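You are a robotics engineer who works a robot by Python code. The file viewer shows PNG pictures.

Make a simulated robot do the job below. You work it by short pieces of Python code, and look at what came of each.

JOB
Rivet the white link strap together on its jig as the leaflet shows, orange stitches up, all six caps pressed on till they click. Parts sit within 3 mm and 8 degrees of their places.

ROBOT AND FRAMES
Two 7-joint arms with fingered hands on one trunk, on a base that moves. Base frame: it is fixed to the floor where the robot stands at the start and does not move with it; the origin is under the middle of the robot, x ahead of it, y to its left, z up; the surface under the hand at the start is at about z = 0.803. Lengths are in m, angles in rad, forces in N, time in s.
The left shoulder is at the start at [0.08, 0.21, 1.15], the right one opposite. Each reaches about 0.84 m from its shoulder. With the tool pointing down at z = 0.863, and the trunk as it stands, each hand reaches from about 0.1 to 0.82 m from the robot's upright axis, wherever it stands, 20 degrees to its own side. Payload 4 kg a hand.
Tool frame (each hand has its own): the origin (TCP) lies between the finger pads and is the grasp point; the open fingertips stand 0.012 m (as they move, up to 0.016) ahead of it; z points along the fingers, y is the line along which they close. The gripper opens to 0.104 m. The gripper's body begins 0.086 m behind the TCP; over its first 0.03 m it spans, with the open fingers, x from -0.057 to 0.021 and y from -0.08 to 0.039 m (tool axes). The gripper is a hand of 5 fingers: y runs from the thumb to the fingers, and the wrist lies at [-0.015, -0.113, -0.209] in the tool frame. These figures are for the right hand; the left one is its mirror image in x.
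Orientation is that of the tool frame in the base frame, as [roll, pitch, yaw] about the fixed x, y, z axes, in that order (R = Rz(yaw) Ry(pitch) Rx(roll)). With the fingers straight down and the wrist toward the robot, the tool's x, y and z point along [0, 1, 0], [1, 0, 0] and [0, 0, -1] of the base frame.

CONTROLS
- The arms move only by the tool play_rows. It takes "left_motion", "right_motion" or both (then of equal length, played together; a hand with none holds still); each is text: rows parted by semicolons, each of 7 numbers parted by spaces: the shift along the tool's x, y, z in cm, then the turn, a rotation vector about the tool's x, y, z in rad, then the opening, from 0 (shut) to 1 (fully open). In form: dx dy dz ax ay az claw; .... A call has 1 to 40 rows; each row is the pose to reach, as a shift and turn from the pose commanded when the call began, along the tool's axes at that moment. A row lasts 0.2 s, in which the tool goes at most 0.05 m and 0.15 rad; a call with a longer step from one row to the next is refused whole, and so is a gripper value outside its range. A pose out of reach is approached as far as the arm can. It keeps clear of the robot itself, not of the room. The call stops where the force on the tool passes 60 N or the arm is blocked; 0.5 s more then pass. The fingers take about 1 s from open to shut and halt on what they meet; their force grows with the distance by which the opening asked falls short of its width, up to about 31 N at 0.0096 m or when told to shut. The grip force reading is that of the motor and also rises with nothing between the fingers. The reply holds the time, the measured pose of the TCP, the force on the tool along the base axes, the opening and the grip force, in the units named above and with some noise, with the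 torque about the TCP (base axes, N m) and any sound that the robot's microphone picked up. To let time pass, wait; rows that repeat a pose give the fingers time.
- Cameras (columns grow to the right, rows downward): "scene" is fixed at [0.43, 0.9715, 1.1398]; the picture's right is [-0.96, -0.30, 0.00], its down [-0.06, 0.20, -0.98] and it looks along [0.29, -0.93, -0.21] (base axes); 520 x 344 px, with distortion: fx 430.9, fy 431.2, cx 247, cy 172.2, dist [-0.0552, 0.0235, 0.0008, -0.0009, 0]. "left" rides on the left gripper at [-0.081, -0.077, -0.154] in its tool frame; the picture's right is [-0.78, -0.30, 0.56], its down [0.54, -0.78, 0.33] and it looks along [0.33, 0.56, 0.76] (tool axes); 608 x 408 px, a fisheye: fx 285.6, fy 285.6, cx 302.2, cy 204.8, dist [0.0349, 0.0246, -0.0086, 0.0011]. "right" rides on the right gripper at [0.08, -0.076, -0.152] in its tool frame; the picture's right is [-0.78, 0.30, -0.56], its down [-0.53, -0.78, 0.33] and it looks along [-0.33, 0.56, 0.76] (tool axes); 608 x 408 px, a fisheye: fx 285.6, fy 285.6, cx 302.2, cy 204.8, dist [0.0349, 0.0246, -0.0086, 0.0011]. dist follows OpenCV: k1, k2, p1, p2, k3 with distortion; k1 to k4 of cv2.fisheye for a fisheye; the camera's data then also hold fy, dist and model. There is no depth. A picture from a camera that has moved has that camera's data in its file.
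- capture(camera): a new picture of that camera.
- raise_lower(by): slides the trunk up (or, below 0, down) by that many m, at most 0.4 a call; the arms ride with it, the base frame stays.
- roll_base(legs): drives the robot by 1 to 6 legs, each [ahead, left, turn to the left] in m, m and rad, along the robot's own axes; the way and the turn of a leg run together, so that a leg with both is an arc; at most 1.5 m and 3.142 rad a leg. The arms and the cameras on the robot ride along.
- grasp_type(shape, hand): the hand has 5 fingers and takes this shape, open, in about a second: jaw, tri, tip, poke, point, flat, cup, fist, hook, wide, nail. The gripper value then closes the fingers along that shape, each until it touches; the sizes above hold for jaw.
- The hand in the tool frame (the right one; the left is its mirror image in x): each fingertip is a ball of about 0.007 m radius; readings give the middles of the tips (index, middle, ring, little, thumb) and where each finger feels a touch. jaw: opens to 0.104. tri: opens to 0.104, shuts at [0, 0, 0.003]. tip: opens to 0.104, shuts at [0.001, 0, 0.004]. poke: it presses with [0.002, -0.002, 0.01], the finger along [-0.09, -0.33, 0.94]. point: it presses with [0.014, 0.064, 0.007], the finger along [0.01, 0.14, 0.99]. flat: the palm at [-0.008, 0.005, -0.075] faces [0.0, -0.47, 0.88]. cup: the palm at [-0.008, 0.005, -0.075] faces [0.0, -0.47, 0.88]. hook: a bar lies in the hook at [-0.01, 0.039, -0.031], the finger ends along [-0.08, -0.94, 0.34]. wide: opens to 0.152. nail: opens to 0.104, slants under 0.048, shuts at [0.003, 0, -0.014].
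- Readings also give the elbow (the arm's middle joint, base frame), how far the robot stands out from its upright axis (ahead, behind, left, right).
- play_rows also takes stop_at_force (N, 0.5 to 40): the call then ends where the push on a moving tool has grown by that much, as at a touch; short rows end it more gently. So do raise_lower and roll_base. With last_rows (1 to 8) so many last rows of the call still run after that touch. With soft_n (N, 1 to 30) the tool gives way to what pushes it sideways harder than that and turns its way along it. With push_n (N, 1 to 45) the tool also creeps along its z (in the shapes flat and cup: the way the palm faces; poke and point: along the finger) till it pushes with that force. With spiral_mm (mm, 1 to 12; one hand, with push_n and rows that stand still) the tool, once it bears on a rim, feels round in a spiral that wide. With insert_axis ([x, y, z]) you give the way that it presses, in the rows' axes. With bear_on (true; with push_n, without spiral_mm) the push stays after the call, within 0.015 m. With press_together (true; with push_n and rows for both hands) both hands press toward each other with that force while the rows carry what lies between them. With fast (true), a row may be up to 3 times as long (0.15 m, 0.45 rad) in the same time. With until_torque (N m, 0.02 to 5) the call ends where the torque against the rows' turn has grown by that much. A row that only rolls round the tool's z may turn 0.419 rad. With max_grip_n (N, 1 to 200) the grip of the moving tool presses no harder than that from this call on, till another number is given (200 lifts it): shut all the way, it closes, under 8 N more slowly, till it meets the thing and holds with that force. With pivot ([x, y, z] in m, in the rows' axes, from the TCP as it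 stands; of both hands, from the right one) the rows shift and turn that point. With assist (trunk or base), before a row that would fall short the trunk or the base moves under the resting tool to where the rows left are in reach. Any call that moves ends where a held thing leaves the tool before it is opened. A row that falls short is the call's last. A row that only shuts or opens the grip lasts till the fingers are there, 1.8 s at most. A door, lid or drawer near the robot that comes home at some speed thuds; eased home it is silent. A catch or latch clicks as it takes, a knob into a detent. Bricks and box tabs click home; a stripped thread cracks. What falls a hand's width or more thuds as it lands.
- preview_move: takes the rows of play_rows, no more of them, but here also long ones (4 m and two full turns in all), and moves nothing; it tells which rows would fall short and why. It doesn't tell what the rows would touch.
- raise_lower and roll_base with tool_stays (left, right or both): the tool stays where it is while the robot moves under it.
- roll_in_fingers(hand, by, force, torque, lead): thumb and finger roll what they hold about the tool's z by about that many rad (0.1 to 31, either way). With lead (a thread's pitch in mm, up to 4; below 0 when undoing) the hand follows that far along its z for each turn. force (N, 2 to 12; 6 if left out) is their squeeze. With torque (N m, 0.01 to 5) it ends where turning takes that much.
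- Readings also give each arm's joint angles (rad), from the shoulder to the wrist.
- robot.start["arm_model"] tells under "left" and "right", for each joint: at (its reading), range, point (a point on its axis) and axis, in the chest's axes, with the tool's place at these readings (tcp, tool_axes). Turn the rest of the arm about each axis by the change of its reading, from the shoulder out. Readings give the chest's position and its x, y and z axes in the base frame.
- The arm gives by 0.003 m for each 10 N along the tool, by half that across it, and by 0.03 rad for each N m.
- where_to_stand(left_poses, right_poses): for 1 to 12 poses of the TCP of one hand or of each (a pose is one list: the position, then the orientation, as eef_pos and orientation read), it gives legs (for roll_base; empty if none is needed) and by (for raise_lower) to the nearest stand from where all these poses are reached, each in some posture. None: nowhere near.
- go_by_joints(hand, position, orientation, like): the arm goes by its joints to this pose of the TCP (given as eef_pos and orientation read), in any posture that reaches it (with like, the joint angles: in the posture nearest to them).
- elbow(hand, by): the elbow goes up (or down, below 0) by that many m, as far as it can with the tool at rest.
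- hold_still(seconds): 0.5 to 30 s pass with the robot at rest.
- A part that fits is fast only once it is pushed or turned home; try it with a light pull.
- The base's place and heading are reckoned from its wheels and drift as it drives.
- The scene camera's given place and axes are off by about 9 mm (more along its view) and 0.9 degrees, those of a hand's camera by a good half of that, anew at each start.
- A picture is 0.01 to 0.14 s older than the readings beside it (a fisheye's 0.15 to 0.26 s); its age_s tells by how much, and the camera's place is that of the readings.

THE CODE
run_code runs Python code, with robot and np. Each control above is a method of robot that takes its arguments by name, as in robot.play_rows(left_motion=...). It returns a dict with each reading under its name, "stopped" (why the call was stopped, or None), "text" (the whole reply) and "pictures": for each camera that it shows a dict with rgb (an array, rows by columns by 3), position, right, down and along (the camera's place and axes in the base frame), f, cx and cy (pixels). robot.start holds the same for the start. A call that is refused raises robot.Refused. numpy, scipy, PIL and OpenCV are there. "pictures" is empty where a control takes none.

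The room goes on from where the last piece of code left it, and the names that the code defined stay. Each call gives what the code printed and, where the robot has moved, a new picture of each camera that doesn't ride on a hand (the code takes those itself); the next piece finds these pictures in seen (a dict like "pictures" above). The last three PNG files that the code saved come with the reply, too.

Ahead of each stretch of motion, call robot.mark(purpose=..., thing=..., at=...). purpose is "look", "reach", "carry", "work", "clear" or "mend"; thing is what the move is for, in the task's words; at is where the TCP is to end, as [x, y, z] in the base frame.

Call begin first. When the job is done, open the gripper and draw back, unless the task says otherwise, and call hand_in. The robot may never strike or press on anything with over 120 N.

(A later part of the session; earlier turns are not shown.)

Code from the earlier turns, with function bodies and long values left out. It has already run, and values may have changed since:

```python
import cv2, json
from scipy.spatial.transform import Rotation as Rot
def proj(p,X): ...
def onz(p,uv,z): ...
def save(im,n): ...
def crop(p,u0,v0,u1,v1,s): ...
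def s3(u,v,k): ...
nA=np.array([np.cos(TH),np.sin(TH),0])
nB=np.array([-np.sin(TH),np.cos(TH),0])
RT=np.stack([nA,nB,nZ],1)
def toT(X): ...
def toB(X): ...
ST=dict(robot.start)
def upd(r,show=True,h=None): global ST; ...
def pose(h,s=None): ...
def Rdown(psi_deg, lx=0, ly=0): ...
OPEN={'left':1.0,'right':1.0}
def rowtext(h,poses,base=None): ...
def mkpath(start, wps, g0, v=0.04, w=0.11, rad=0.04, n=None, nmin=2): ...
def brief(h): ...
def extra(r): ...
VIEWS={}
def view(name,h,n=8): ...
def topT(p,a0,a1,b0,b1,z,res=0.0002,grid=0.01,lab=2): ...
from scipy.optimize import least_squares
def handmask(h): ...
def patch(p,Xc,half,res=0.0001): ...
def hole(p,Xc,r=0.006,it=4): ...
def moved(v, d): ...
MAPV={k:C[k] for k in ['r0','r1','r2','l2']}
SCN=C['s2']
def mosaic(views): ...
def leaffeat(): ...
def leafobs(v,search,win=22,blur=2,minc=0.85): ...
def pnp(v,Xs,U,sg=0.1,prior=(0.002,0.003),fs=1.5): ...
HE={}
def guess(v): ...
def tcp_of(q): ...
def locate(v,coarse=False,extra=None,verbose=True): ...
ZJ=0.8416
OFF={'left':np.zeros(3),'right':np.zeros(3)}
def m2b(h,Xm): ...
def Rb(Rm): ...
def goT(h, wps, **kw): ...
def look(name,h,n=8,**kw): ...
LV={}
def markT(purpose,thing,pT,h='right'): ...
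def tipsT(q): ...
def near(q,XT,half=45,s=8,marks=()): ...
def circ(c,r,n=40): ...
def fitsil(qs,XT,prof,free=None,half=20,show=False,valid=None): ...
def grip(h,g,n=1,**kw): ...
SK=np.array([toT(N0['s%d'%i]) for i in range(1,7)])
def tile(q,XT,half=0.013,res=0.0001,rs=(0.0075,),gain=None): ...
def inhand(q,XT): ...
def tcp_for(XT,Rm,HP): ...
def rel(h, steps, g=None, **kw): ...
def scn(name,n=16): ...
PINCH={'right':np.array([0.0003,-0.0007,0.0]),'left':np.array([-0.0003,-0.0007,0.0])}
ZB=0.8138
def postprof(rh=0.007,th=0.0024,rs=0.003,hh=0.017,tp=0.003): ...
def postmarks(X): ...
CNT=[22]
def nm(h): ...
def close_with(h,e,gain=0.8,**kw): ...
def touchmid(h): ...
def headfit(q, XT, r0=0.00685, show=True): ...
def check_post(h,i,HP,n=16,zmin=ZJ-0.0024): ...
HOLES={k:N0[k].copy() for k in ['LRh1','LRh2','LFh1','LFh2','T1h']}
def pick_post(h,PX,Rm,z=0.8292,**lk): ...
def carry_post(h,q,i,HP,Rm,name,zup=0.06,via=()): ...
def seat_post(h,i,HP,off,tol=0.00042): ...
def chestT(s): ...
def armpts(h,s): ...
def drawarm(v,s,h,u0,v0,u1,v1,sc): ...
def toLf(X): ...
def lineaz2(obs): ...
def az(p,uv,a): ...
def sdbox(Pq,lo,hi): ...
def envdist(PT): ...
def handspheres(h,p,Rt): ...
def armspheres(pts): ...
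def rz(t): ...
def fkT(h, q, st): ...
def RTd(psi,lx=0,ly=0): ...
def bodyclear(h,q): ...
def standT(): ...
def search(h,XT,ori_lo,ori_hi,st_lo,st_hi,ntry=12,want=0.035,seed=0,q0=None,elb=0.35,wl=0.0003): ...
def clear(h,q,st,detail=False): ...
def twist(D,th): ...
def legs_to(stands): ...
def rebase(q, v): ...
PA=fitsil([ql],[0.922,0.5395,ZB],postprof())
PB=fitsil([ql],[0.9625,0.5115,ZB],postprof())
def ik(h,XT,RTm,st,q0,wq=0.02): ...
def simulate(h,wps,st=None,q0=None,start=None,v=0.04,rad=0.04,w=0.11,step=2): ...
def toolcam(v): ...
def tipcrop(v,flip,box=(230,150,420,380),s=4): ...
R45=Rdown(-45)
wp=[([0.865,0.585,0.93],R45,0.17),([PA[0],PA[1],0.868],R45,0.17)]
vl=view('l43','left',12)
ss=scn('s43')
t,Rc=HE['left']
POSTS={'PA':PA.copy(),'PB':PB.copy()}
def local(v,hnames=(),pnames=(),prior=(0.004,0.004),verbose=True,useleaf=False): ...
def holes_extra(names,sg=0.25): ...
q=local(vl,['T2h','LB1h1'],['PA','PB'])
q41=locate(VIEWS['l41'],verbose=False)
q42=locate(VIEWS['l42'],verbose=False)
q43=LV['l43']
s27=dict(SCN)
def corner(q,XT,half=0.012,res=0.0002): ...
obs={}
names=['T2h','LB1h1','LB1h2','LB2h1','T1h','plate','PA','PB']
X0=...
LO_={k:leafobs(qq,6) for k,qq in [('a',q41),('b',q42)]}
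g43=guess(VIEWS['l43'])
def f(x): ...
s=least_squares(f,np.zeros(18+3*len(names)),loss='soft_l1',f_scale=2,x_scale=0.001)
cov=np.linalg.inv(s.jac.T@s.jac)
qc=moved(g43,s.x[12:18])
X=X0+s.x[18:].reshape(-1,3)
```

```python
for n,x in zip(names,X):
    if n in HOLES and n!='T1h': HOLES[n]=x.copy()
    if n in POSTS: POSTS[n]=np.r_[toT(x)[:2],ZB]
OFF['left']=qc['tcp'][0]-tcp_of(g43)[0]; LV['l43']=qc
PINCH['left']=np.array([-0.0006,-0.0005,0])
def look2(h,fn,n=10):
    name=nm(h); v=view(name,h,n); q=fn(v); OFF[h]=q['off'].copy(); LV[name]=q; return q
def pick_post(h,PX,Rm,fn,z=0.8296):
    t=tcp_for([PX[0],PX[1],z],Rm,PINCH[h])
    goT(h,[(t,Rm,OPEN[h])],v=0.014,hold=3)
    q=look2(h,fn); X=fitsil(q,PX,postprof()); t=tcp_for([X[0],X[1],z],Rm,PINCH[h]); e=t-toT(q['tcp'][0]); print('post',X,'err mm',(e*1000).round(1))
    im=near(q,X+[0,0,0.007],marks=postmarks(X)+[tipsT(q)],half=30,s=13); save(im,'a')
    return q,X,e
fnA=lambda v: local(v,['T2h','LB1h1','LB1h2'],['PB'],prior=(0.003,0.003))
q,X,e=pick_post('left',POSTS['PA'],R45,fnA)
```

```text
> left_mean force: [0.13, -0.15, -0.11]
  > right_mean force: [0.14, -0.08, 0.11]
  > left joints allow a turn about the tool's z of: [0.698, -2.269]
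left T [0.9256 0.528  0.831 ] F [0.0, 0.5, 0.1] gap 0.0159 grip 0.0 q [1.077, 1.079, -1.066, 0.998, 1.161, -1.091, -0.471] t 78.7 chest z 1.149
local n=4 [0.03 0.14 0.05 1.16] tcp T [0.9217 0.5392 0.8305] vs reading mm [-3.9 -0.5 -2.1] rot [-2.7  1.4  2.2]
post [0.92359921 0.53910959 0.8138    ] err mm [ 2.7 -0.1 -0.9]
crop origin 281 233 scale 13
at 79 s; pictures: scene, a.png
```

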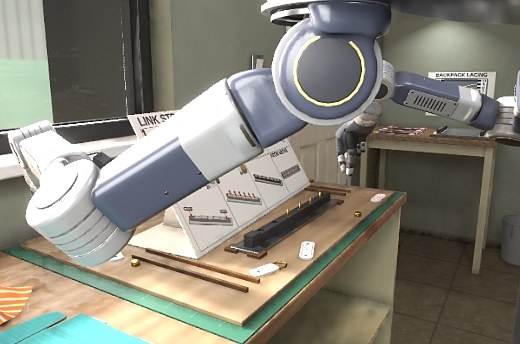

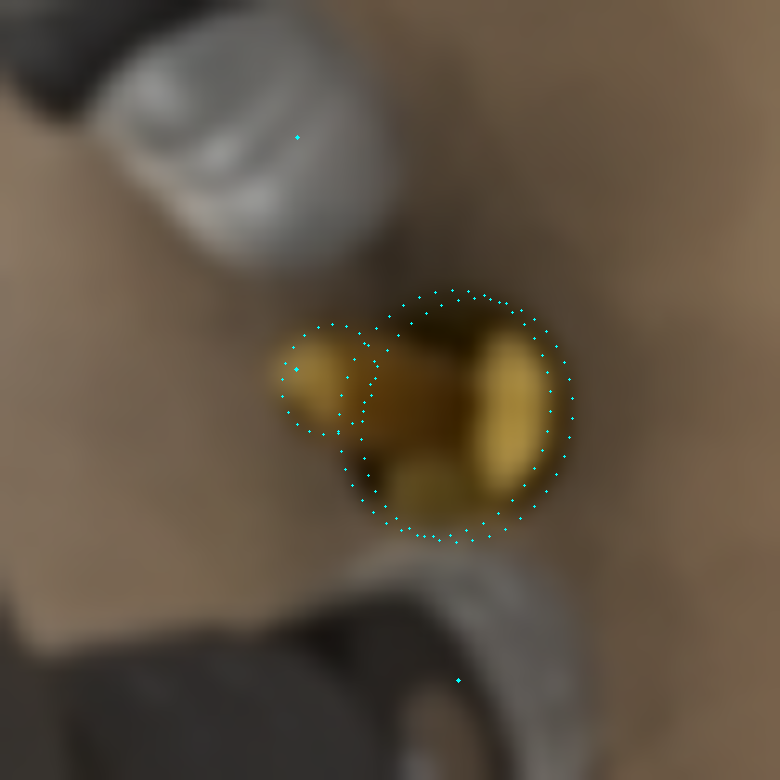

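```python
def close_with(h,e,gain=1.0,hold=2,**kw):
    d=np.array(e)*gain
    steps=([(*d*0.6,OPEN[h]),(*d,OPEN[h])] if np.linalg.norm(e)>0.0015 else [(*d,OPEN[h])] if np.linalg.norm(e)>0.0007 else [])
    if not steps: d=np.zeros(3)
    steps+=[(*d,0)]*(1+hold)
    r=rel(h,steps,**kw); print(np.array(ST[h+'_fingertips'])[[0,4]].tolist()); return r
close_with('left',e,max_grip_n=5)
q=look2('left',fnA); tm=touchmid('left'); print(tm)
p,Rt=q['tcp']; tm=tm.mean(0); Xg=toT(p+Rt@np.array([tm[0],tm[1],0])); Xg[2]=ZB+0.0024
Xh,e=headfit(q,Xg); print(Xg,Xh,e); HP=inhand(q,Xh-[0,0,0.0024]); print(HP)
save(near(q,X+[0,0,0.007],marks=postmarks(Xh-[0,0,0.0024]),half=30,s=13),'a')
R30=Rdown(-30); t=tcp_for([SK[1,0],SK[1,1],ZJ+0.002],R30,HP); p0=toT(q['tcp'][0])
wp=[(p0+[-0.005,0.01,0.05],R45,0),([0.80,0.60,0.90],R45,0),([0.63,0.52,0.90],Rdown(-38),0),(t+[-0.01,0.03,0.04],R30,0),(t+[0,0,0.02],R30,0),(t,R30,0)]
simulate('left',wp,rad=0.08,step=1)
```

```text
> left_mean force: [0.17, 0.0, -0.05]
  > left_touch: [[0.0002, 0.0022, 0.0036], -, -, -, [-0.0001, -0.0047, 0.0029]]
  > right_mean force: [-0.16, -0.1, 0.11]
  > left joints allow a turn about the tool's z of: [0.698, -2.269]
left T [0.9277 0.5264 0.83  ] F [0.8, 0.7, 0.5] gap 0.0002 grip 5.1 q [1.068, 1.082, -1.063, 0.983, 1.164, -1.087, -0.478] t 80.8 chest z 1.149
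[[-0.0009, 0.0071, 0.0053], [0.0003, -0.0089, 0.0023]]
local n=4 [0.02 0.14 0.06 0.77] tcp T [0.9242 0.5387 0.8299] vs reading mm [-3.6  0.5 -1.7] rot [-1.3  1.3  1.9]
[[ 0.0002  0.0022  0.0036]
 [-0.0001 -0.0047  0.0029]]
[0.92336575 0.53957271 0.8162    ] [0.91935144 0.53646154 0.8162    ] 1.1011481764250293
[-0.00499178 -0.00175619  0.01607177]
crop origin 283 234 scale 13
0 [0.926 0.54  0.842] e 0.0000 0.041 hand7-sill (table 0.050) [ 1.08  1.09 -1.06  1.    1.17 -1.1  -0.47]
1 [0.921 0.545 0.863] e 0.0000 0.037 hand7-sill (table 0.071) [ 1.11  1.11 -1.05  1.06  1.17 -1.15 -0.44]
2 [0.898 0.558 0.883] e 0.0000 0.060 hand7-sill (table 0.091) [ 1.2   1.1  -1.06  1.2   1.17 -1.22 -0.39]
3 [0.862 0.573 0.89 ] e 0.0000 0.093 hand14-panel (table 0.098) [ 1.32  1.05 -1.08  1.38  1.15 -1.28 -0.35]
4 [0.826 0.585 0.895] e 0.0000 0.108 arm5-table (table 0.103) [ 1.43  1.01 -1.1   1.54  1.14 -1.33 -0.31]
5 [0.79  0.586 0.898] e 0.0000 0.095 hand5-panel (table 0.096) [ 1.52  0.96 -1.13  1.69  1.12 -1.38 -0.25]
6 [0.754 0.578 0.9  ] e 0.0000 0.080 hand5-panel (table 0.083) [ 1.6   0.9  -1.17  1.85  1.06 -1.42 -0.16]
7 [0.718 0.562 0.9  ] e 0.0000 0.065 hand5-panel (table 0.070) [ 1.65  0.84 -1.22  2.01  0.99 -1.47 -0.05]
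8 [0.684 0.544 0.9  ] e 0.0000 0.054 hand8-panel (table 0.058) [ 1.68  0.78 -1.29  2.15  0.9  -1.51  0.06]
9 [0.656 0.521 0.9  ] e 0.0000 0.047 hand8-panel (table 0.050) [ 1.66  0.73 -1.36  2.26  0.8  -1.56  0.18]
10 [0.635 0.493 0.9  ] e 0.0000 0.045 arm5-table (table 0.045) [ 1.56  0.7  -1.4   2.32  0.67 -1.61  0.33]
11 [0.622 0.459 0.9  ] e 0.0000 0.044 arm5-table (table 0.044) [ 1.37  0.7  -1.41  2.33  0.55 -1.67  0.5 ]
12 [0.615 0.42  0.9  ] e 0.0000 0.048 arm5-table (table 0.048) [ 1.14  0.72 -1.38  2.28  0.45 -1.72  0.66]
13 [0.609 0.381 0.9  ] e 0.0000 0.055 arm5-table (table 0.055) [ 0.91  0.76 -1.33  2.21  0.39 -1.77  0.81]
14 [0.603 0.342 0.9  ] e 0.0000 0.064 arm5-table (table 0.064) [ 0.7   0.8  -1.28  2.11  0.35 -1.8   0.93]
15 [0.598 0.303 0.9  ] e 0.0000 0.074 arm5-table (table 0.074) [ 0.52  0.85 -1.24  2.    0.33 -1.82  1.03]
16 [0.602 0.268 0.886] e 0.0000 0.077 hand10-panel (table 0.079) [ 0.42  0.88 -1.23  1.87  0.31 -1.76  1.06]
17 [0.605 0.259 0.868] e 0.0000 0.065 hand10-panel (table 0.074) [ 0.41  0.85 -1.26  1.82  0.28 -1.7   1.07]
18 [0.605 0.259 0.86 ] e 0.0000 0.061 hand10-panel (table 0.068) [ 0.42  0.84 -1.27  1.81  0.26 -1.68  1.07]
at 81 s; pictures: scene, a.png
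```

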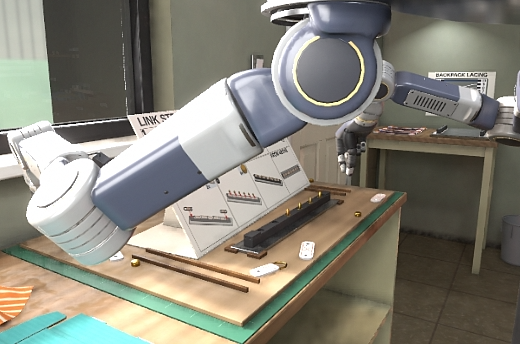

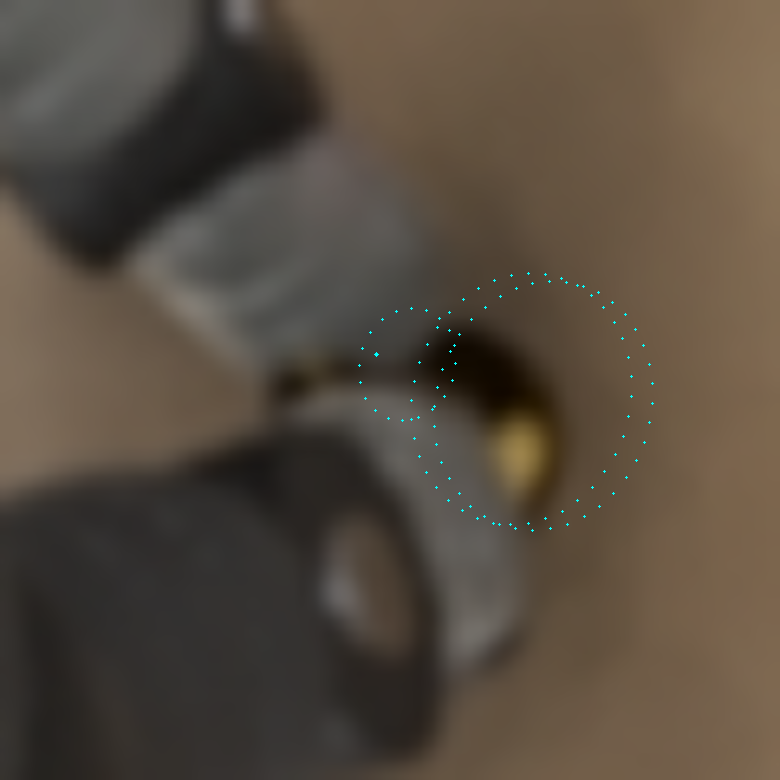

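```python
def bright(q,gam=0.6):
    r=dict(q); r['rgb']=np.clip((q['rgbf']/255)**gam*255*1.25,0,255).astype(np.uint8); return r
vv=view('l46b','left',30); q['rgbf']=vv['rgbf']; q['rgb']=vv['rgb']
a=near(bright(q),Xg+[0,0,0.005],marks=postmarks(Xg-[0,0,0.0024])+[tipsT(q)],half=24,s=16)
qq=LV['r6']; b=near(bright(qq),[0.4943,0.075,0.821],marks=[tipsT(qq)],half=24,s=16)[:,::-1]
save(np.hstack([a,b]),'a')
```

```text
crop origin 288 241 scale 16
crop origin 268 229 scale 16
at 81 s; pictures: a.png
```

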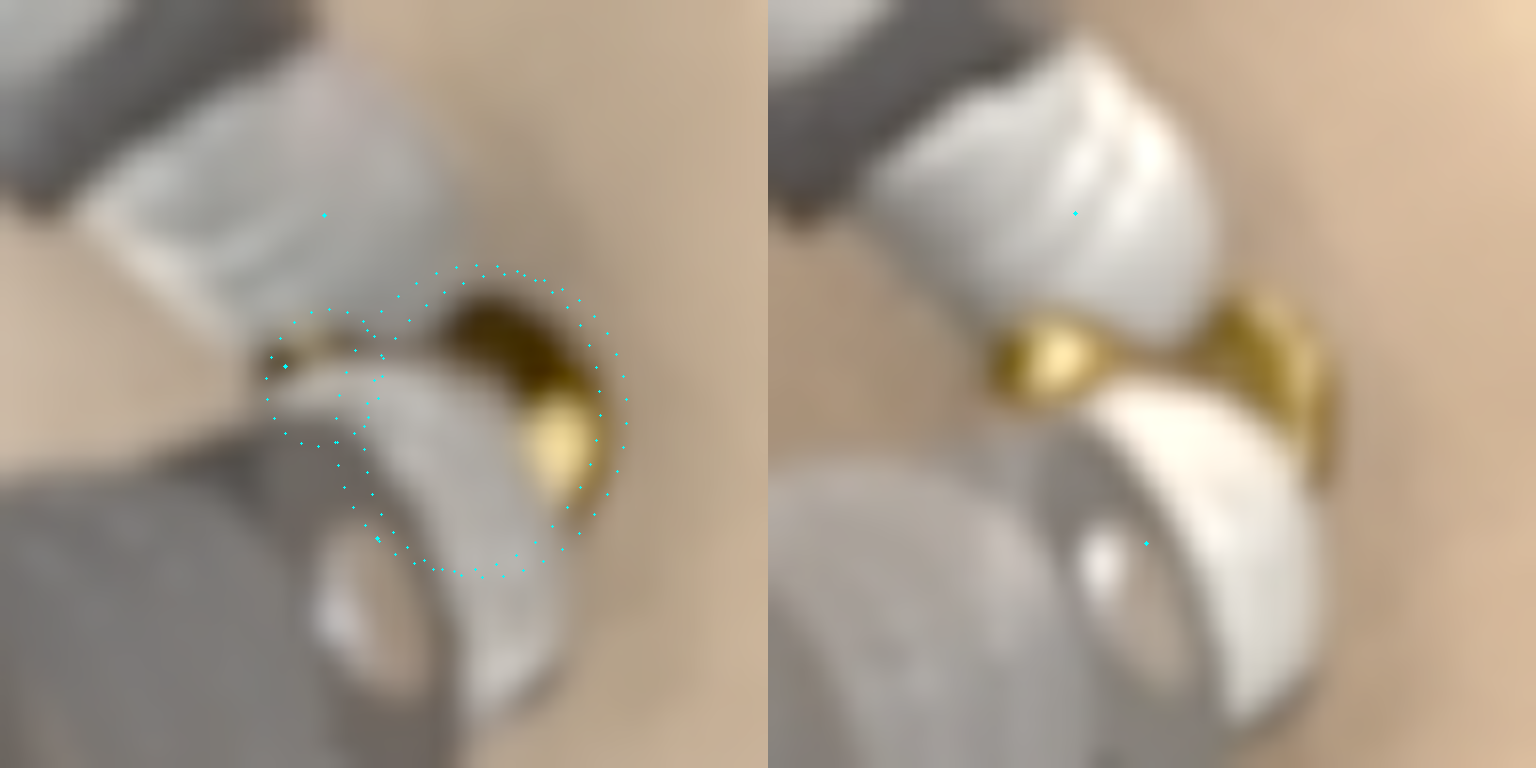

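```python
def wpsB(h,wps): return [(m2b(h,toB(p)),None if Rm is None else Rb(Rm),g) for p,Rm,g in wps]
def go2(wl,wr,v=0.04,rad=0.04,hold=3,vr=None,**kw):
    pl=mkpath(pose('left'),wpsB('left',wl),OPEN['left'],v,0.11,rad); pr=mkpath(pose('right'),wpsB('right',wr),OPEN['right'],vr or v,0.11,rad)
    n=max(len(pl),len(pr))+hold; pl+=[pl[-1]]*(n-len(pl)); pr+=[pr[-1]]*(n-len(pr))
    a=dict(left_motion=rowtext('left',pl),right_motion=rowtext('right',pr)); t=robot.preview_move(**a)['text']
    if 'every row is in reach' not in t: print(t); raise RuntimeError('reach')
    r=robot.play_rows(**a,**kw); upd(r,False); OPEN['left']=pl[-1][2]; OPEN['right']=pr[-1][2]; extra(r); brief('left'); brief('right'); return r
HP=np.array([0.0,-0.0024,0.016]); OFF['left']=toB([-0.002,0.0005,-0.001])
t=tcp_for([SK[1,0],SK[1,1],ZJ+0.004],R30,HP)
wp=[(p0+[-0.005,0.01,0.05],R45,0),([0.80,0.60,0.905],R45,0),([0.63,0.52,0.91],Rdown(-38),0),(t+[-0.01,0.03,0.045],R30,0),(t+[0,0,0.02],R30,0),(t,R30,0)]
markT('carry','fifth post to recess 2',t-[0,0,0.0065],'left')
go2(wp,[([0.484,-0.085,0.905],Rdown(-5),0.17)],rad=0.08,vr=0.025)
q=look(nm('left'),'left',16); X=toT(q['tcp'][0]+q['tcp'][1]@HP); print(X-SK[1],touchmid('left'))
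save(crop(q,0,0,608,408,2),'a'); save(near(bright(q,0.8),X+[0,0,0.004],marks=postmarks(X)+[circ(SK[1],0.0075)],half=24,s=20),'b')
ss=scn('s47'); save(near(ss,X+[0,0,0.004],marks=postmarks(X)+[circ(SK[1],0.0075),tipsT(q)],half=16,s=28),'c')
```

```text
> left_mean force: [-0.11, -0.04, -0.1]
  > left_touch: [[-0.0014, 0.002, 0.0042], -, -, -, [-0.0001, -0.0036, 0.003]]
  > right_mean force: [-0.21, 0.11, 0.22]
  > left joints allow a turn about the tool's z of: [3.84, -0.524]
  > right joints allow a turn about the tool's z of: [2.967, -1.396]
left T [0.6014 0.2442 0.8592] F [0.0, 0.1, -1.1] gap 0.0002 grip 5.0 q [0.415, 0.874, -1.299, 1.808, 0.288, -1.676, 1.108] t 86.3 chest z 1.1486
right T [ 0.4764 -0.0934  0.9031] F [0.2, -0.4, 0.4] gap 0.0177 grip 0.1 q [0.997, 1.25, -1.279, 1.344, 1.358, -1.143, -0.283] t 86.3 chest z 1.1486
loc n=19 med 0.06 px; tcp T [0.6027 0.2527 0.8607] vs reading mm [-1.8  0.1 -0.1] rot mrad [-0.4 -1.7  5.6] sd mm 0.43
[-0.00057802 -0.00178301  0.00300563] [[-0.0014  0.002   0.0042]
 [-0.0001 -0.0036  0.003 ]]
crop origin 291 243 scale 20
crop origin 259 202 scale 28
at 86 s; pictures: scene, a.png, b.png, c.png
```

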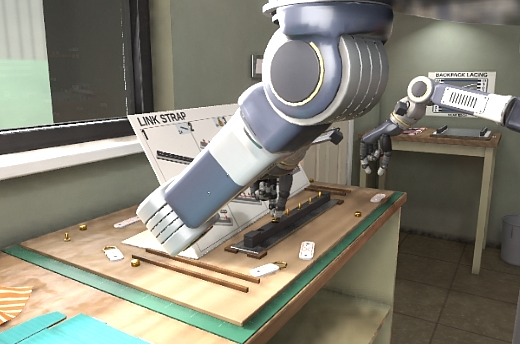

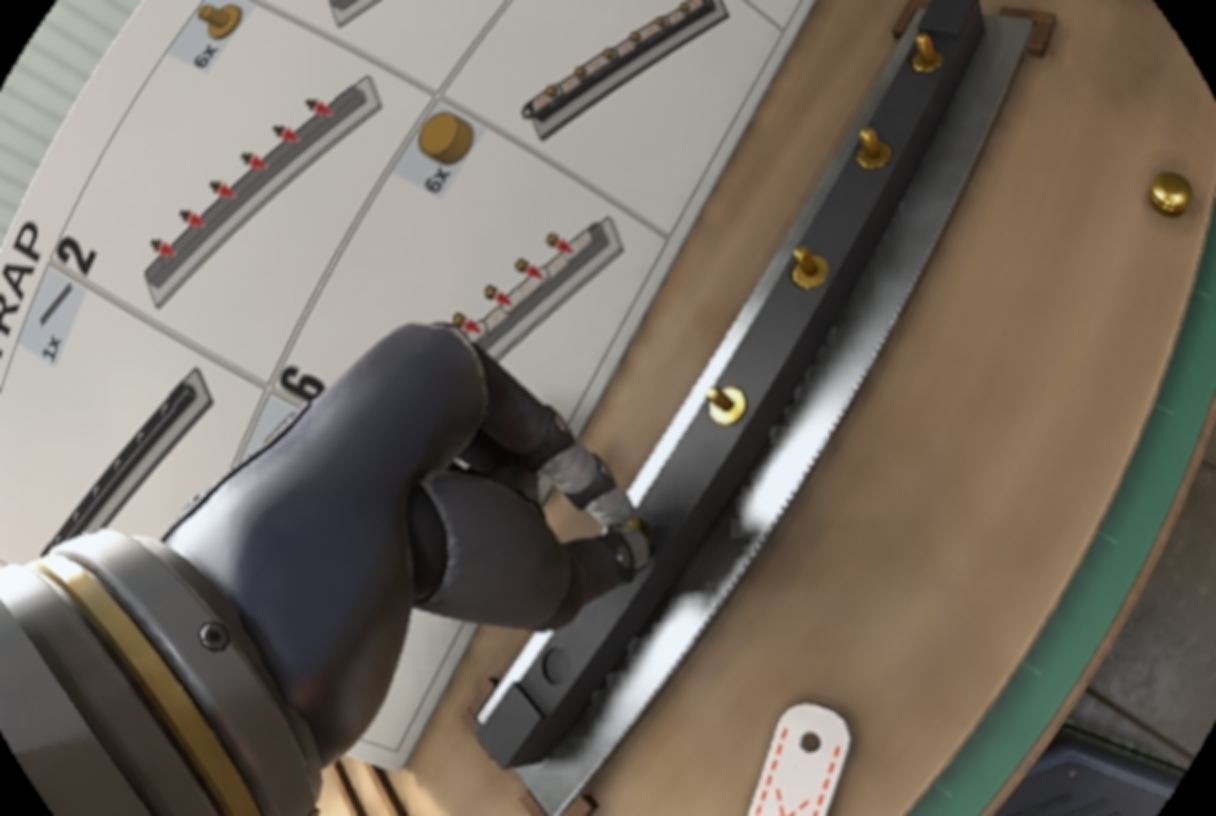

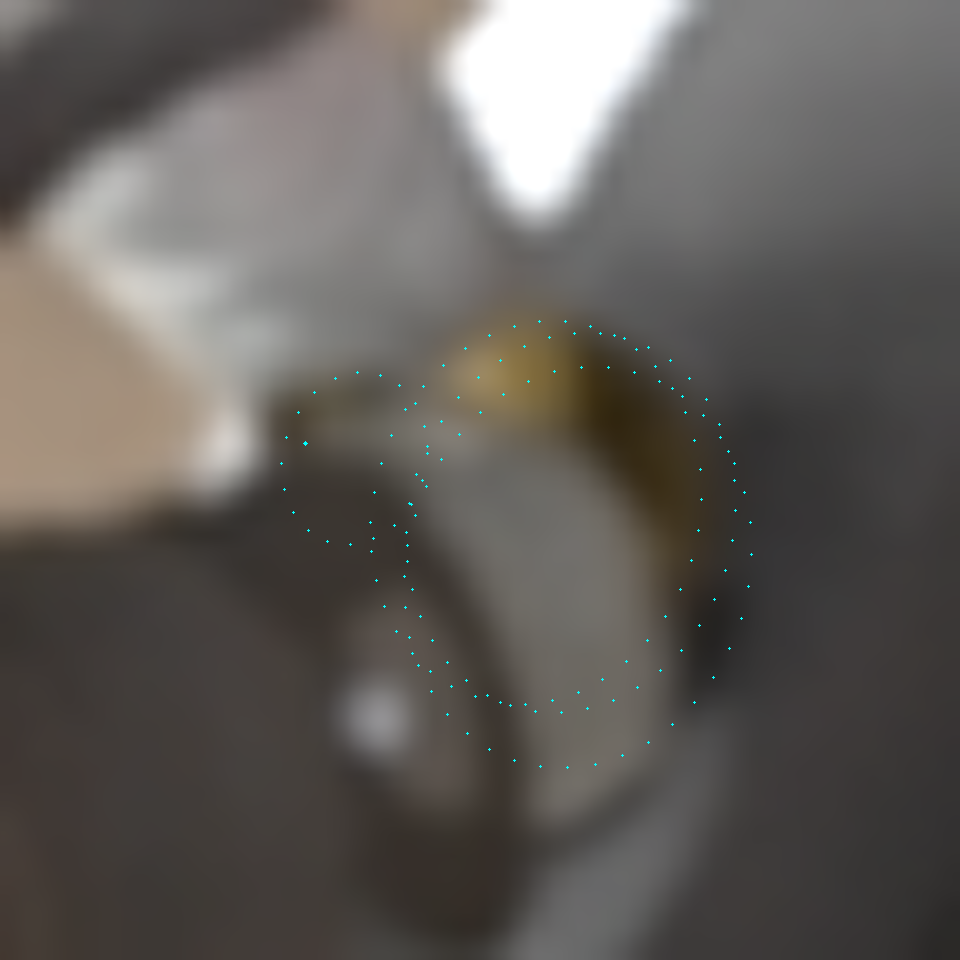

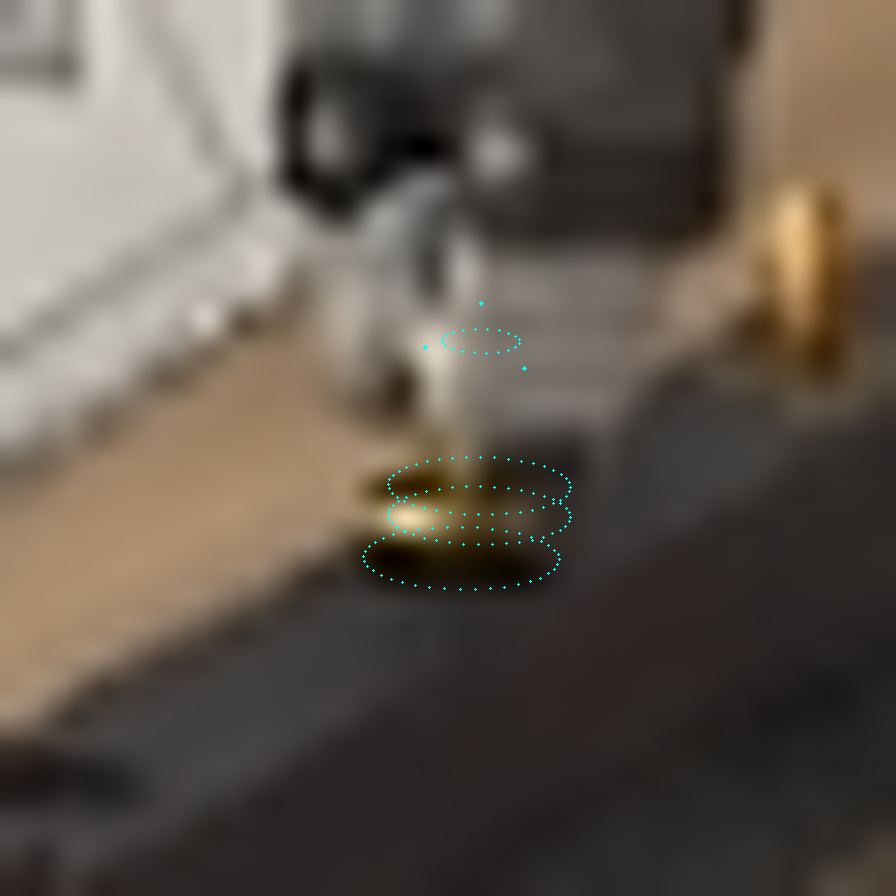

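```python
def ringfit(q,XT,r0=0.007,skip=50,chan='brass'):
    X=np.array(XT,float); cam=toT(q['position']); away=np.arctan2(X[1]-cam[1],X[0]-cam[0]); f=q['rgbf']
    img=(((f[...,0]+f[...,1])/2-f[...,2])*0.7+0.3*f[...,0]).astype(np.float32); r=r0
    for it in range(3):
        E=[];Wt=[]
        for a in away+np.radians(np.arange(skip,360-skip+1,8)):
            d=np.array([np.cos(a),np.sin(a),0]); rr=np.arange(0.0042,0.0098,0.0001); uv=proj(q,(X+rr[:,None]*d)@RT.T).astype(np.float32)
            pr=cv2.remap(img,uv[None,:,0],uv[None,:,1],cv2.INTER_CUBIC)[0]; pr=cv2.GaussianBlur(pr[None],(0,0),3)[0]; g=-np.gradient(pr); k=g[8:-4].argmax()+8
            E.append(X+rr[k]*d); Wt.append(g[k])
        E=np.array(E); Wt=np.sqrt(np.clip(np.array(Wt)/np.median(Wt),0.05,1.5))
        s=least_squares(lambda c:np.r_[Wt*(np.linalg.norm(E[:,:2]-c[:2],axis=1)-c[2])*1000,(c[2]-r0)*1500],np.r_[X[:2],r],loss='soft_l1',f_scale=0.2,x_scale=0.001); X[:2]=s.x[:2]; r=s.x[2]
    return X,r,np.std(s.fun)
for k in list(LV):
    qq=LV[k]
    if k in ('r25','r26','r31','r32','r37','r41') or k==list(LV)[-1]:
        out=[]
        for i in range(2,6):
            u=proj(qq,toB(SK[i]))
            if not(15<u[0]<593 and 15<u[1]<393) or handmask(qq['hand'])[int(u[1])-10:int(u[1])+10,int(u[0])-10:int(u[0])+10].min()==0: continue
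            X_,r,e=ringfit(qq,SK[i]-[0,0,0.0003]); out.append((i+1,((X_-SK[i])[:2]*1000).round(2).tolist(),round(r*1000,2),round(e,2)))
        print(k,out)
save(np.hstack([tile(bright(q,0.8) if 0 else q,SK[i],half=0.013,res=0.00006,gain=70,rs=(0.0075 if i<2 else 0.007,)) for i in [0,2,3]]),'a')
print(toT(hole(q,HOLES['LFh2'])[0])-toT(HOLES['LFh2']))
```

```text
r25 [(3, [0.69, -0.0], np.float64(7.1), np.float64(0.09)), (4, [-0.5, -0.45], np.float64(6.98), np.float64(0.1))]
r26 [(3, [0.69, 0.07], np.float64(7.09), np.float64(0.11)), (4, [-0.47, -0.41], np.float64(6.98), np.float64(0.1))]
r31 [(3, [0.59, -0.09], np.float64(7.01), np.float64(0.09)), (4, [-0.48, -0.45], np.float64(7.08), np.float64(0.14)), (5, [0.56, -0.24], np.float64(7.0), np.float64(0.11))]
r32 [(3, [0.56, -0.04], np.float64(7.06), np.float64(0.07)), (4, [-0.47, -0.45], np.float64(7.05), np.float64(0.12)), (5, [0.55, -0.22], np.float64(6.96), np.float64(0.08))]
r37 [(3, [0.54, -0.24], np.float64(7.12), np.float64(0.19)), (4, [-0.53, -0.43], np.float64(7.03), np.float64(0.17)), (5, [0.54, -0.25], np.float64(6.9), np.float64(0.17)), (6, [-0.5, -0.13], np.float64(6.95), np.float64(0.28))]
r41 [(3, [0.76, 0.45], np.float64(6.96), np.float64(0.1)), (4, [-0.5, -0.05], np.float64(6.95), np.float64(0.17)), (5, [0.83, 0.18], np.float64(7.13), np.float64(0.22)), (6, [-0.52, 0.37], np.float64(7.05), np.float64(0.35))]
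l39 []
[-7.59712020e-04  2.59933095e-05  5.77266551e-08]
at 86 s; pictures: a.png
```

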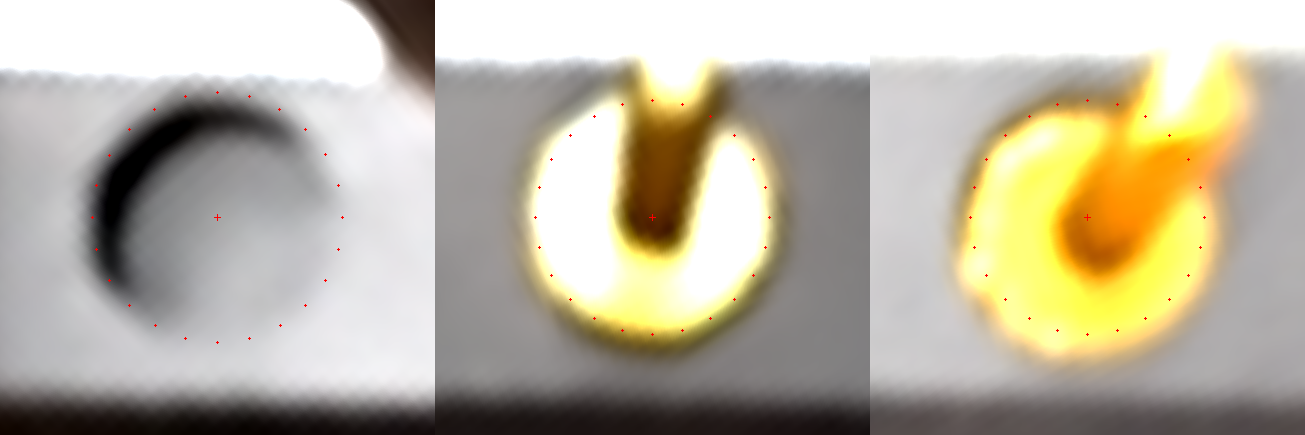

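```python
PJ={2:SK[2]+[0.00062,-0.00005,-0.0003],3:SK[3]+[-0.00049,-0.00044,-0.0003],4:SK[4]+[0.00055,-0.00024,-0.0003],5:SK[5]+[-0.0005,-0.00013,-0.0003]}
def jig_extra(idx,hn=(),sg=0.15):
    fh=holes_extra(hn,0.15)
    def f(q):
        Xs,U,s_=fh(q); Xs=list(Xs);U=list(U);s_=list(s_); m=handmask(q['hand'])
        for i in idx:
            u=proj(q,toB(PJ[i]))
            if not(15<u[0]<593 and 15<u[1]<393) or m[int(u[1])-10:int(u[1])+10,int(u[0])-10:int(u[0])+10].min()==0: continue
            X_,r,e=ringfit(q,PJ[i])
            if e<0.45 and abs(r-0.007)<0.0004: Xs.append(toB(PJ[i])); U.append(proj(q,toB(X_))); s_.append(sg*(1+3*e))
        return np.array(Xs).reshape(-1,3),np.array(U).reshape(-1,2),np.array(s_)
    return f
kl=[k for k in LV if k[0]=='l'][-1]; kl=[k for k in VIEWS if k[0]=='l'][-1]; print(kl)
EXJ=jig_extra([2,3,4,5],['LFh2','LFh1'],0.1)
q=locate(VIEWS[kl],extra=EXJ); LV[kl]=q; OFF['left']=q['off']
Xs,U,_=EXJ(q); print((proj(q,Xs)-U).round(2))
X=toT(q['tcp'][0]+q['tcp'][1]@HP); print((X-SK[1])*1000)
MAPV2=dict(MAPV); MAPV2.update({'r7':LV['r7'],'r21':LV['r21'],'r41':LV['r41'],kl:q,'l41':LV['l41'],'r13':LV['r13']})
MOS,MOSM=mosaic(MAPV2); LF_=leaffeat(); save(np.clip(MOS*180,0,255).astype(np.uint8),'a')
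save(np.hstack([tile(q,[SK[1,0],SK[1,1],X[2]+0.0024],half=0.013,res=0.00004,gain=60,rs=(0.00685,)),tile(q,SK[0],half=0.013,res=0.00004,gain=70)]),'b')
```

```text
l46b
few features 0
few features 0
[]
[324.75167128 284.31002659 -26.08709683]
code30:5: RuntimeWarning: invalid value encountered in divide
  if gain: im=(im-np.percentile(im,1))/(np.percentile(im,gain)-np.percentile(im,1))*230
code30:6: RuntimeWarning: invalid value encountered in cast
  im=np.clip(im,0,255).astype(np.uint8).copy(); c=im.shape[0]//2
at 86 s; pictures: a.png, b.png
```

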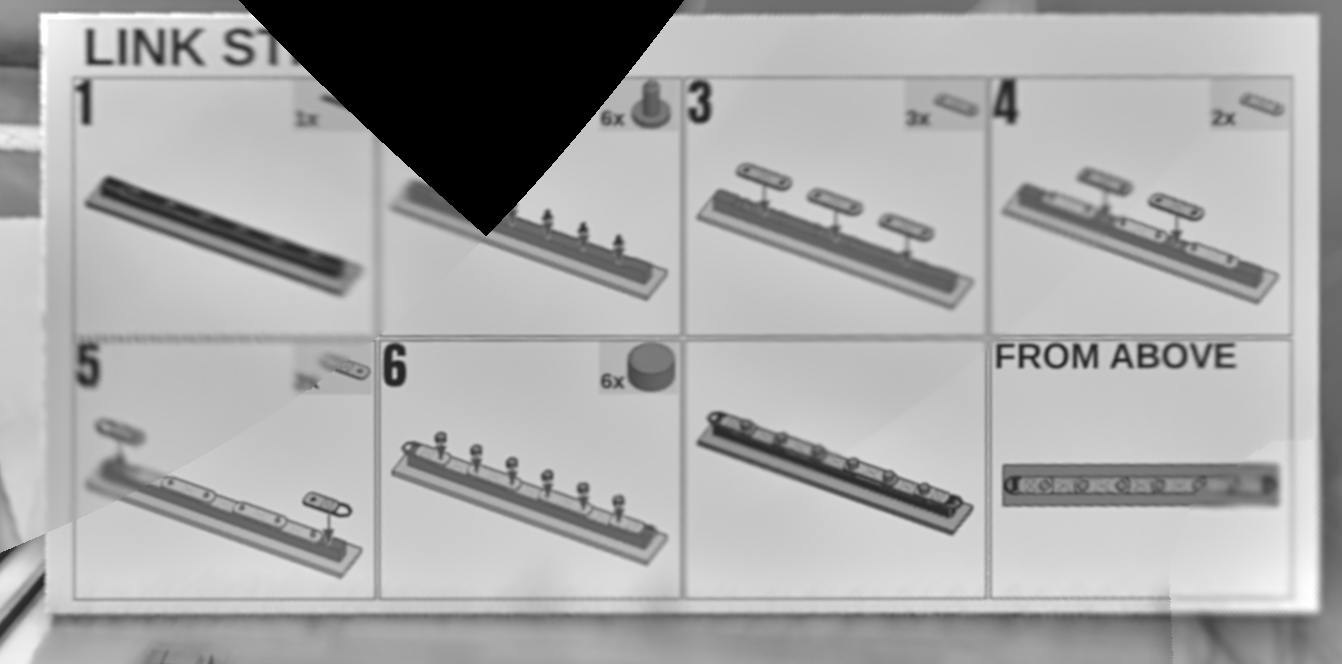

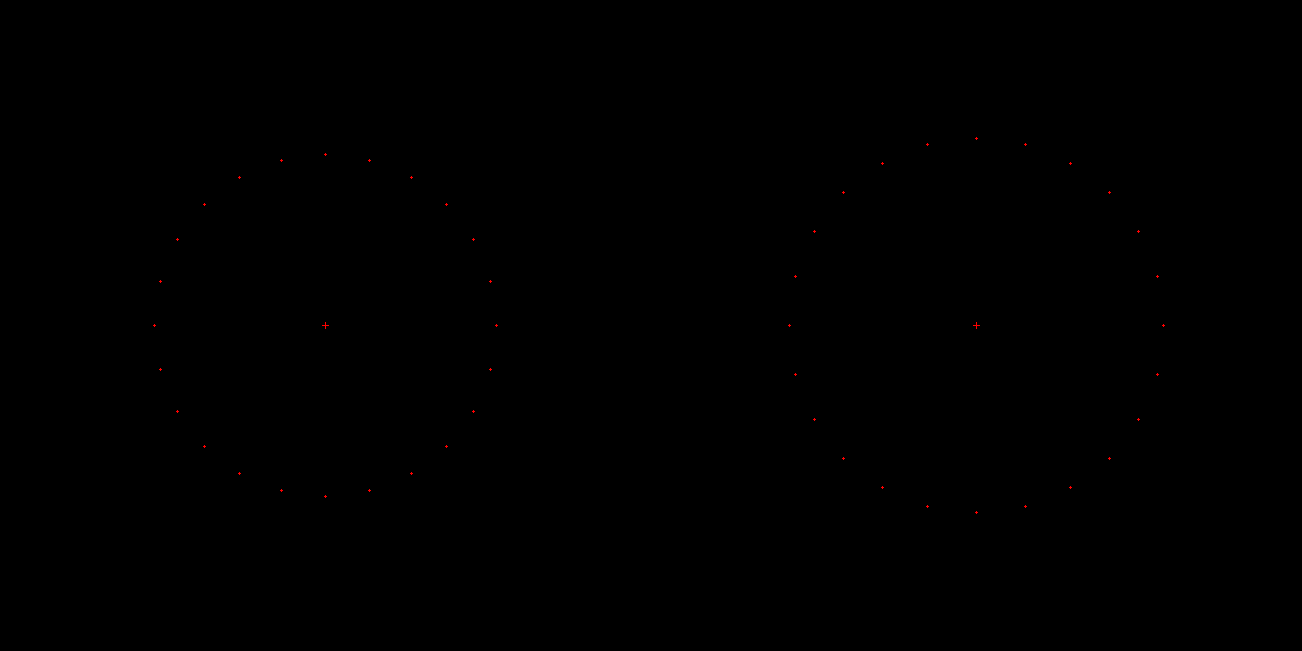

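```python
CNT[0]=100; del MAPV2['l46b']
MOS,MOSM=mosaic(MAPV2); LF_=leaffeat()
q=look(nm('left'),'left',24,extra=EXJ); kl=list(LV)[-1]
Xs,U,_=EXJ(q); print((proj(q,Xs)-U).round(2))
X=toT(q['tcp'][0]+q['tcp'][1]@HP); print((X-SK[1])*1000)
MAPV2[kl]=q; MOS,MOSM=mosaic(MAPV2); LF_=leaffeat()
def chroma(q,g=5):
    r=dict(q); f=q['rgbf']; c=np.clip(((f[...,0]+f[...,1])/2-f[...,2])/(f.mean(2)+15)*255/0.9,0,255); r['rgbf']=np.dstack([c]*3); r['rgb']=r['rgbf'].astype(np.uint8); return r
save(np.hstack([tile(q,[SK[1,0],SK[1,1],X[2]+0.0024],half=0.013,res=0.00005,gain=60,rs=(0.00685,)),tile(chroma(q),[SK[1,0],SK[1,1],X[2]+0.0012],half=0.013,res=0.00005,rs=(0.007,)),tile(q,SK[0],half=0.013,res=0.00005,gain=70)]),'b')
```

```text
loc n=30 med 0.11 px; tcp T [0.603  0.2526 0.8604] vs reading mm [-1.5  0.1 -0.3] rot mrad [-1.1 -2.1  5.1] sd mm 0.18
[[-0.6  -0.3 ]
 [ 0.06 -0.05]
 [ 0.1  -0.18]
 [ 0.07 -0.35]
 [-0.02 -0.35]]
[-0.27400408 -1.84790007  2.77701664]
at 86 s; pictures: b.png
```

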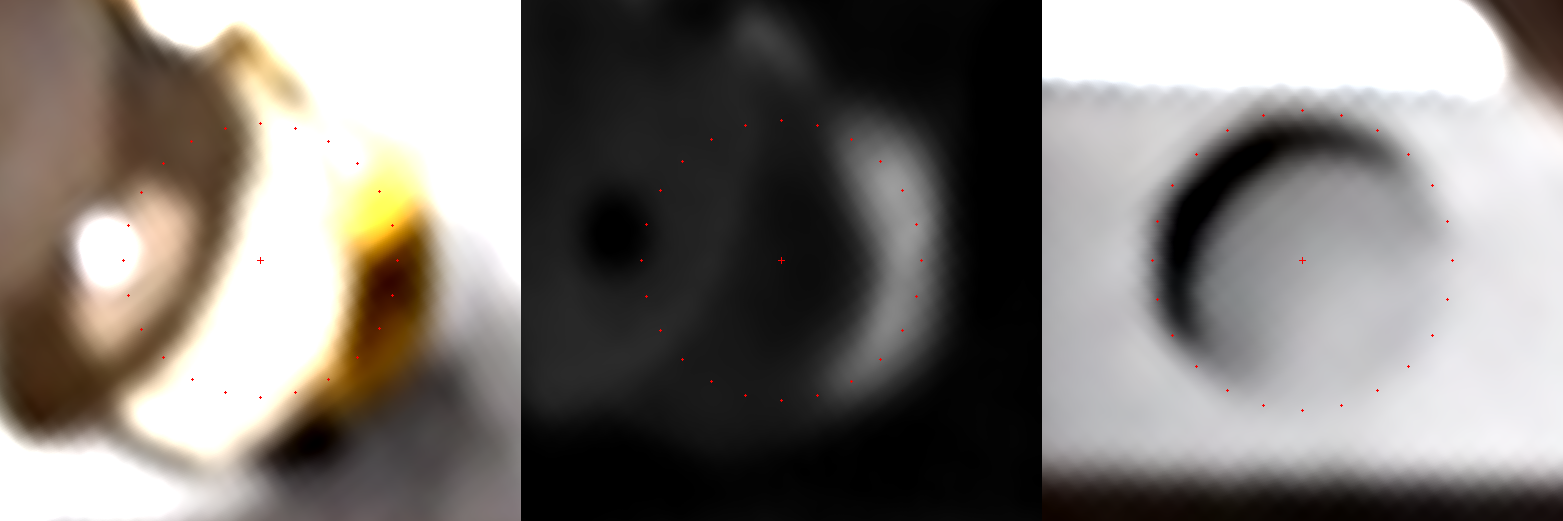

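```python
HP=inhand(q,SK[1]+[0.0005,-0.00105,0.0028]); print(HP)
def showpost(q,i,X):
    z=max(X[2],ZJ-0.0027)
    save(np.hstack([tile(q,[SK[i,0],SK[i,1],z+0.0024],half=0.013,res=0.00005,gain=65,rs=(0.00685,)),tile(chroma(q),[SK[i,0],SK[i,1],z+0.0012],half=0.013,res=0.00005,rs=(0.0075,))]),'b')
d=(-0.0005,0.00105,-0.0016)
rel('left',[tuple(np.array(d)*0.6),d,d,d,d])
q=look(nm('left'),'left',20,extra=EXJ); X=toT(q['tcp'][0]+q['tcp'][1]@HP); print((X-SK[1])*1000); showpost(q,1,X)
```

```text
[ 0.0010743  -0.00212892  0.01597995]
  > left_mean force: [-0.24, 0.08, 0.05]
  > left_touch: [[0.0004, 0.0023, 0.0042], -, -, -, [0.0, -0.0028, 0.0028]]
  > right_mean force: [0.3, -0.24, -0.06]
  > left joints allow a turn about the tool's z of: [3.84, -0.524]
left T [0.602  0.2465 0.8578] F [0.1, -0.2, -0.4] gap 0.0002 grip 5.5 q [0.419, 0.871, -1.302, 1.806, 0.284, -1.67, 1.107] t 87.4 chest z 1.1486
loc n=41 med 0.06 px; tcp T [0.6038 0.2541 0.8582] vs reading mm [-1.3 -0.8 -1.2] rot mrad [-0.6 -1.8  5.4] sd mm 0.15
[1.28659939 0.39281639 0.5324864 ]
at 87 s; pictures: scene, b.png
```

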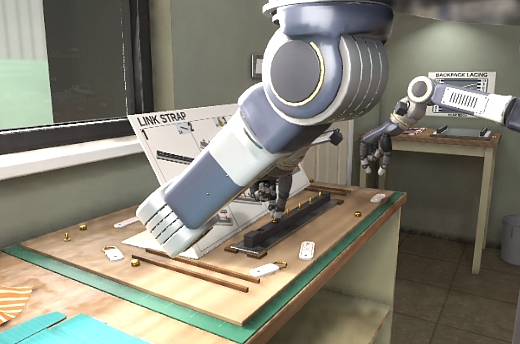

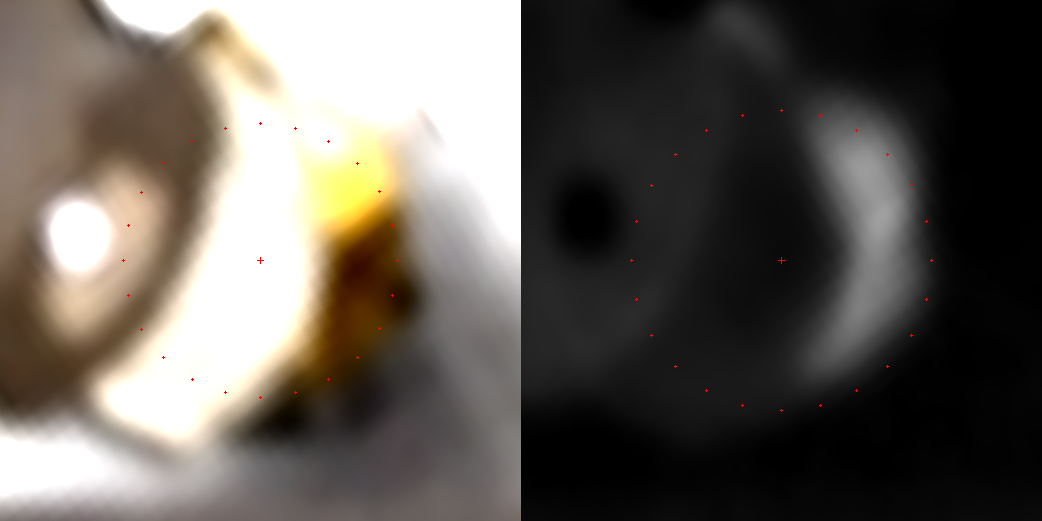

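```python
d=(-0.0012,-0.0004,0.0003)
rel('left',[tuple(np.array(d)*0.6),d,d,d,d])
q=look(nm('left'),'left',20,extra=EXJ); X=toT(q['tcp'][0]+q['tcp'][1]@HP); print((X-SK[1])*1000); showpost(q,1,X)
```

```text
> left_mean force: [0.06, 0.05, 0.19]
  > left_touch: [[-0.0002, 0.0019, 0.0044], -, -, -, [-0.0001, -0.0025, 0.0029]]
  > right_mean force: [-0.15, 0.42, -0.52]
  > left joints allow a turn about the tool's z of: [3.84, -0.524]
left T [0.6004 0.247  0.8581] F [0.5, -0.8, -0.5] gap 0.0002 grip 5.2 q [0.419, 0.871, -1.302, 1.81, 0.284, -1.672, 1.107] t 88.5 chest z 1.1486
loc n=41 med 0.07 px; tcp T [0.6032 0.2546 0.8587] vs reading mm [-0.3 -0.7 -1. ] rot mrad [-0.1 -0.8  4.8] sd mm 0.16
[0.6968716  0.95822151 1.03558488]
at 89 s; pictures: scene, b.png
```

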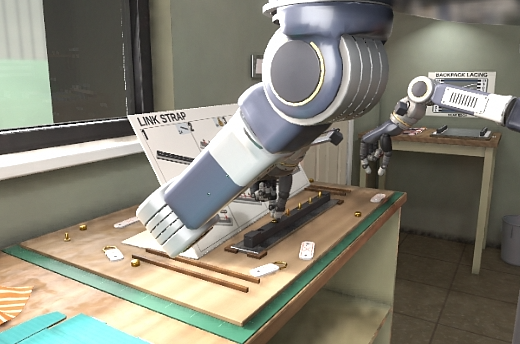

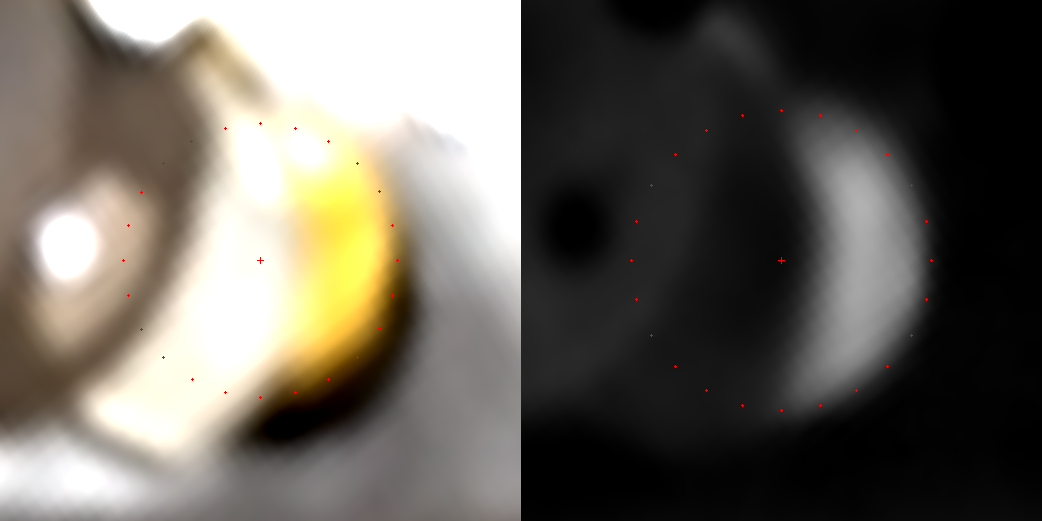

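```python
Xh,e=headfit(q,X+[0,0,0.0024]); print((Xh-SK[1])*1000,e)
ss=scn('s48',24); s47=dict(SCN); s47['rgb']=VIEWS['s47']['rgb']
save(np.hstack([near(s47,SK[1]+[0,0,0.006],marks=[circ(SK[1],0.0075)],half=12,s=30),near(ss,SK[1]+[0,0,0.006],marks=[circ(SK[1],0.0075)],half=12,s=30)]),'a')
ks=[k for k in LV if k[0]=='l'][-3:]; print(ks)
save(np.hstack([cv2.resize(bright(LV[k],0.7)['rgb'][245:290,292:335],None,fx=12,fy=12,interpolation=cv2.INTER_CUBIC) for k in ks]),'b')
```

```text
[0.0894495  0.43465381 3.43558488] 0.14409164460269197
crop origin 263 206 scale 30
crop origin 263 206 scale 30
['l101', 'l102', 'l103']
at 89 s; pictures: a.png, b.png
```

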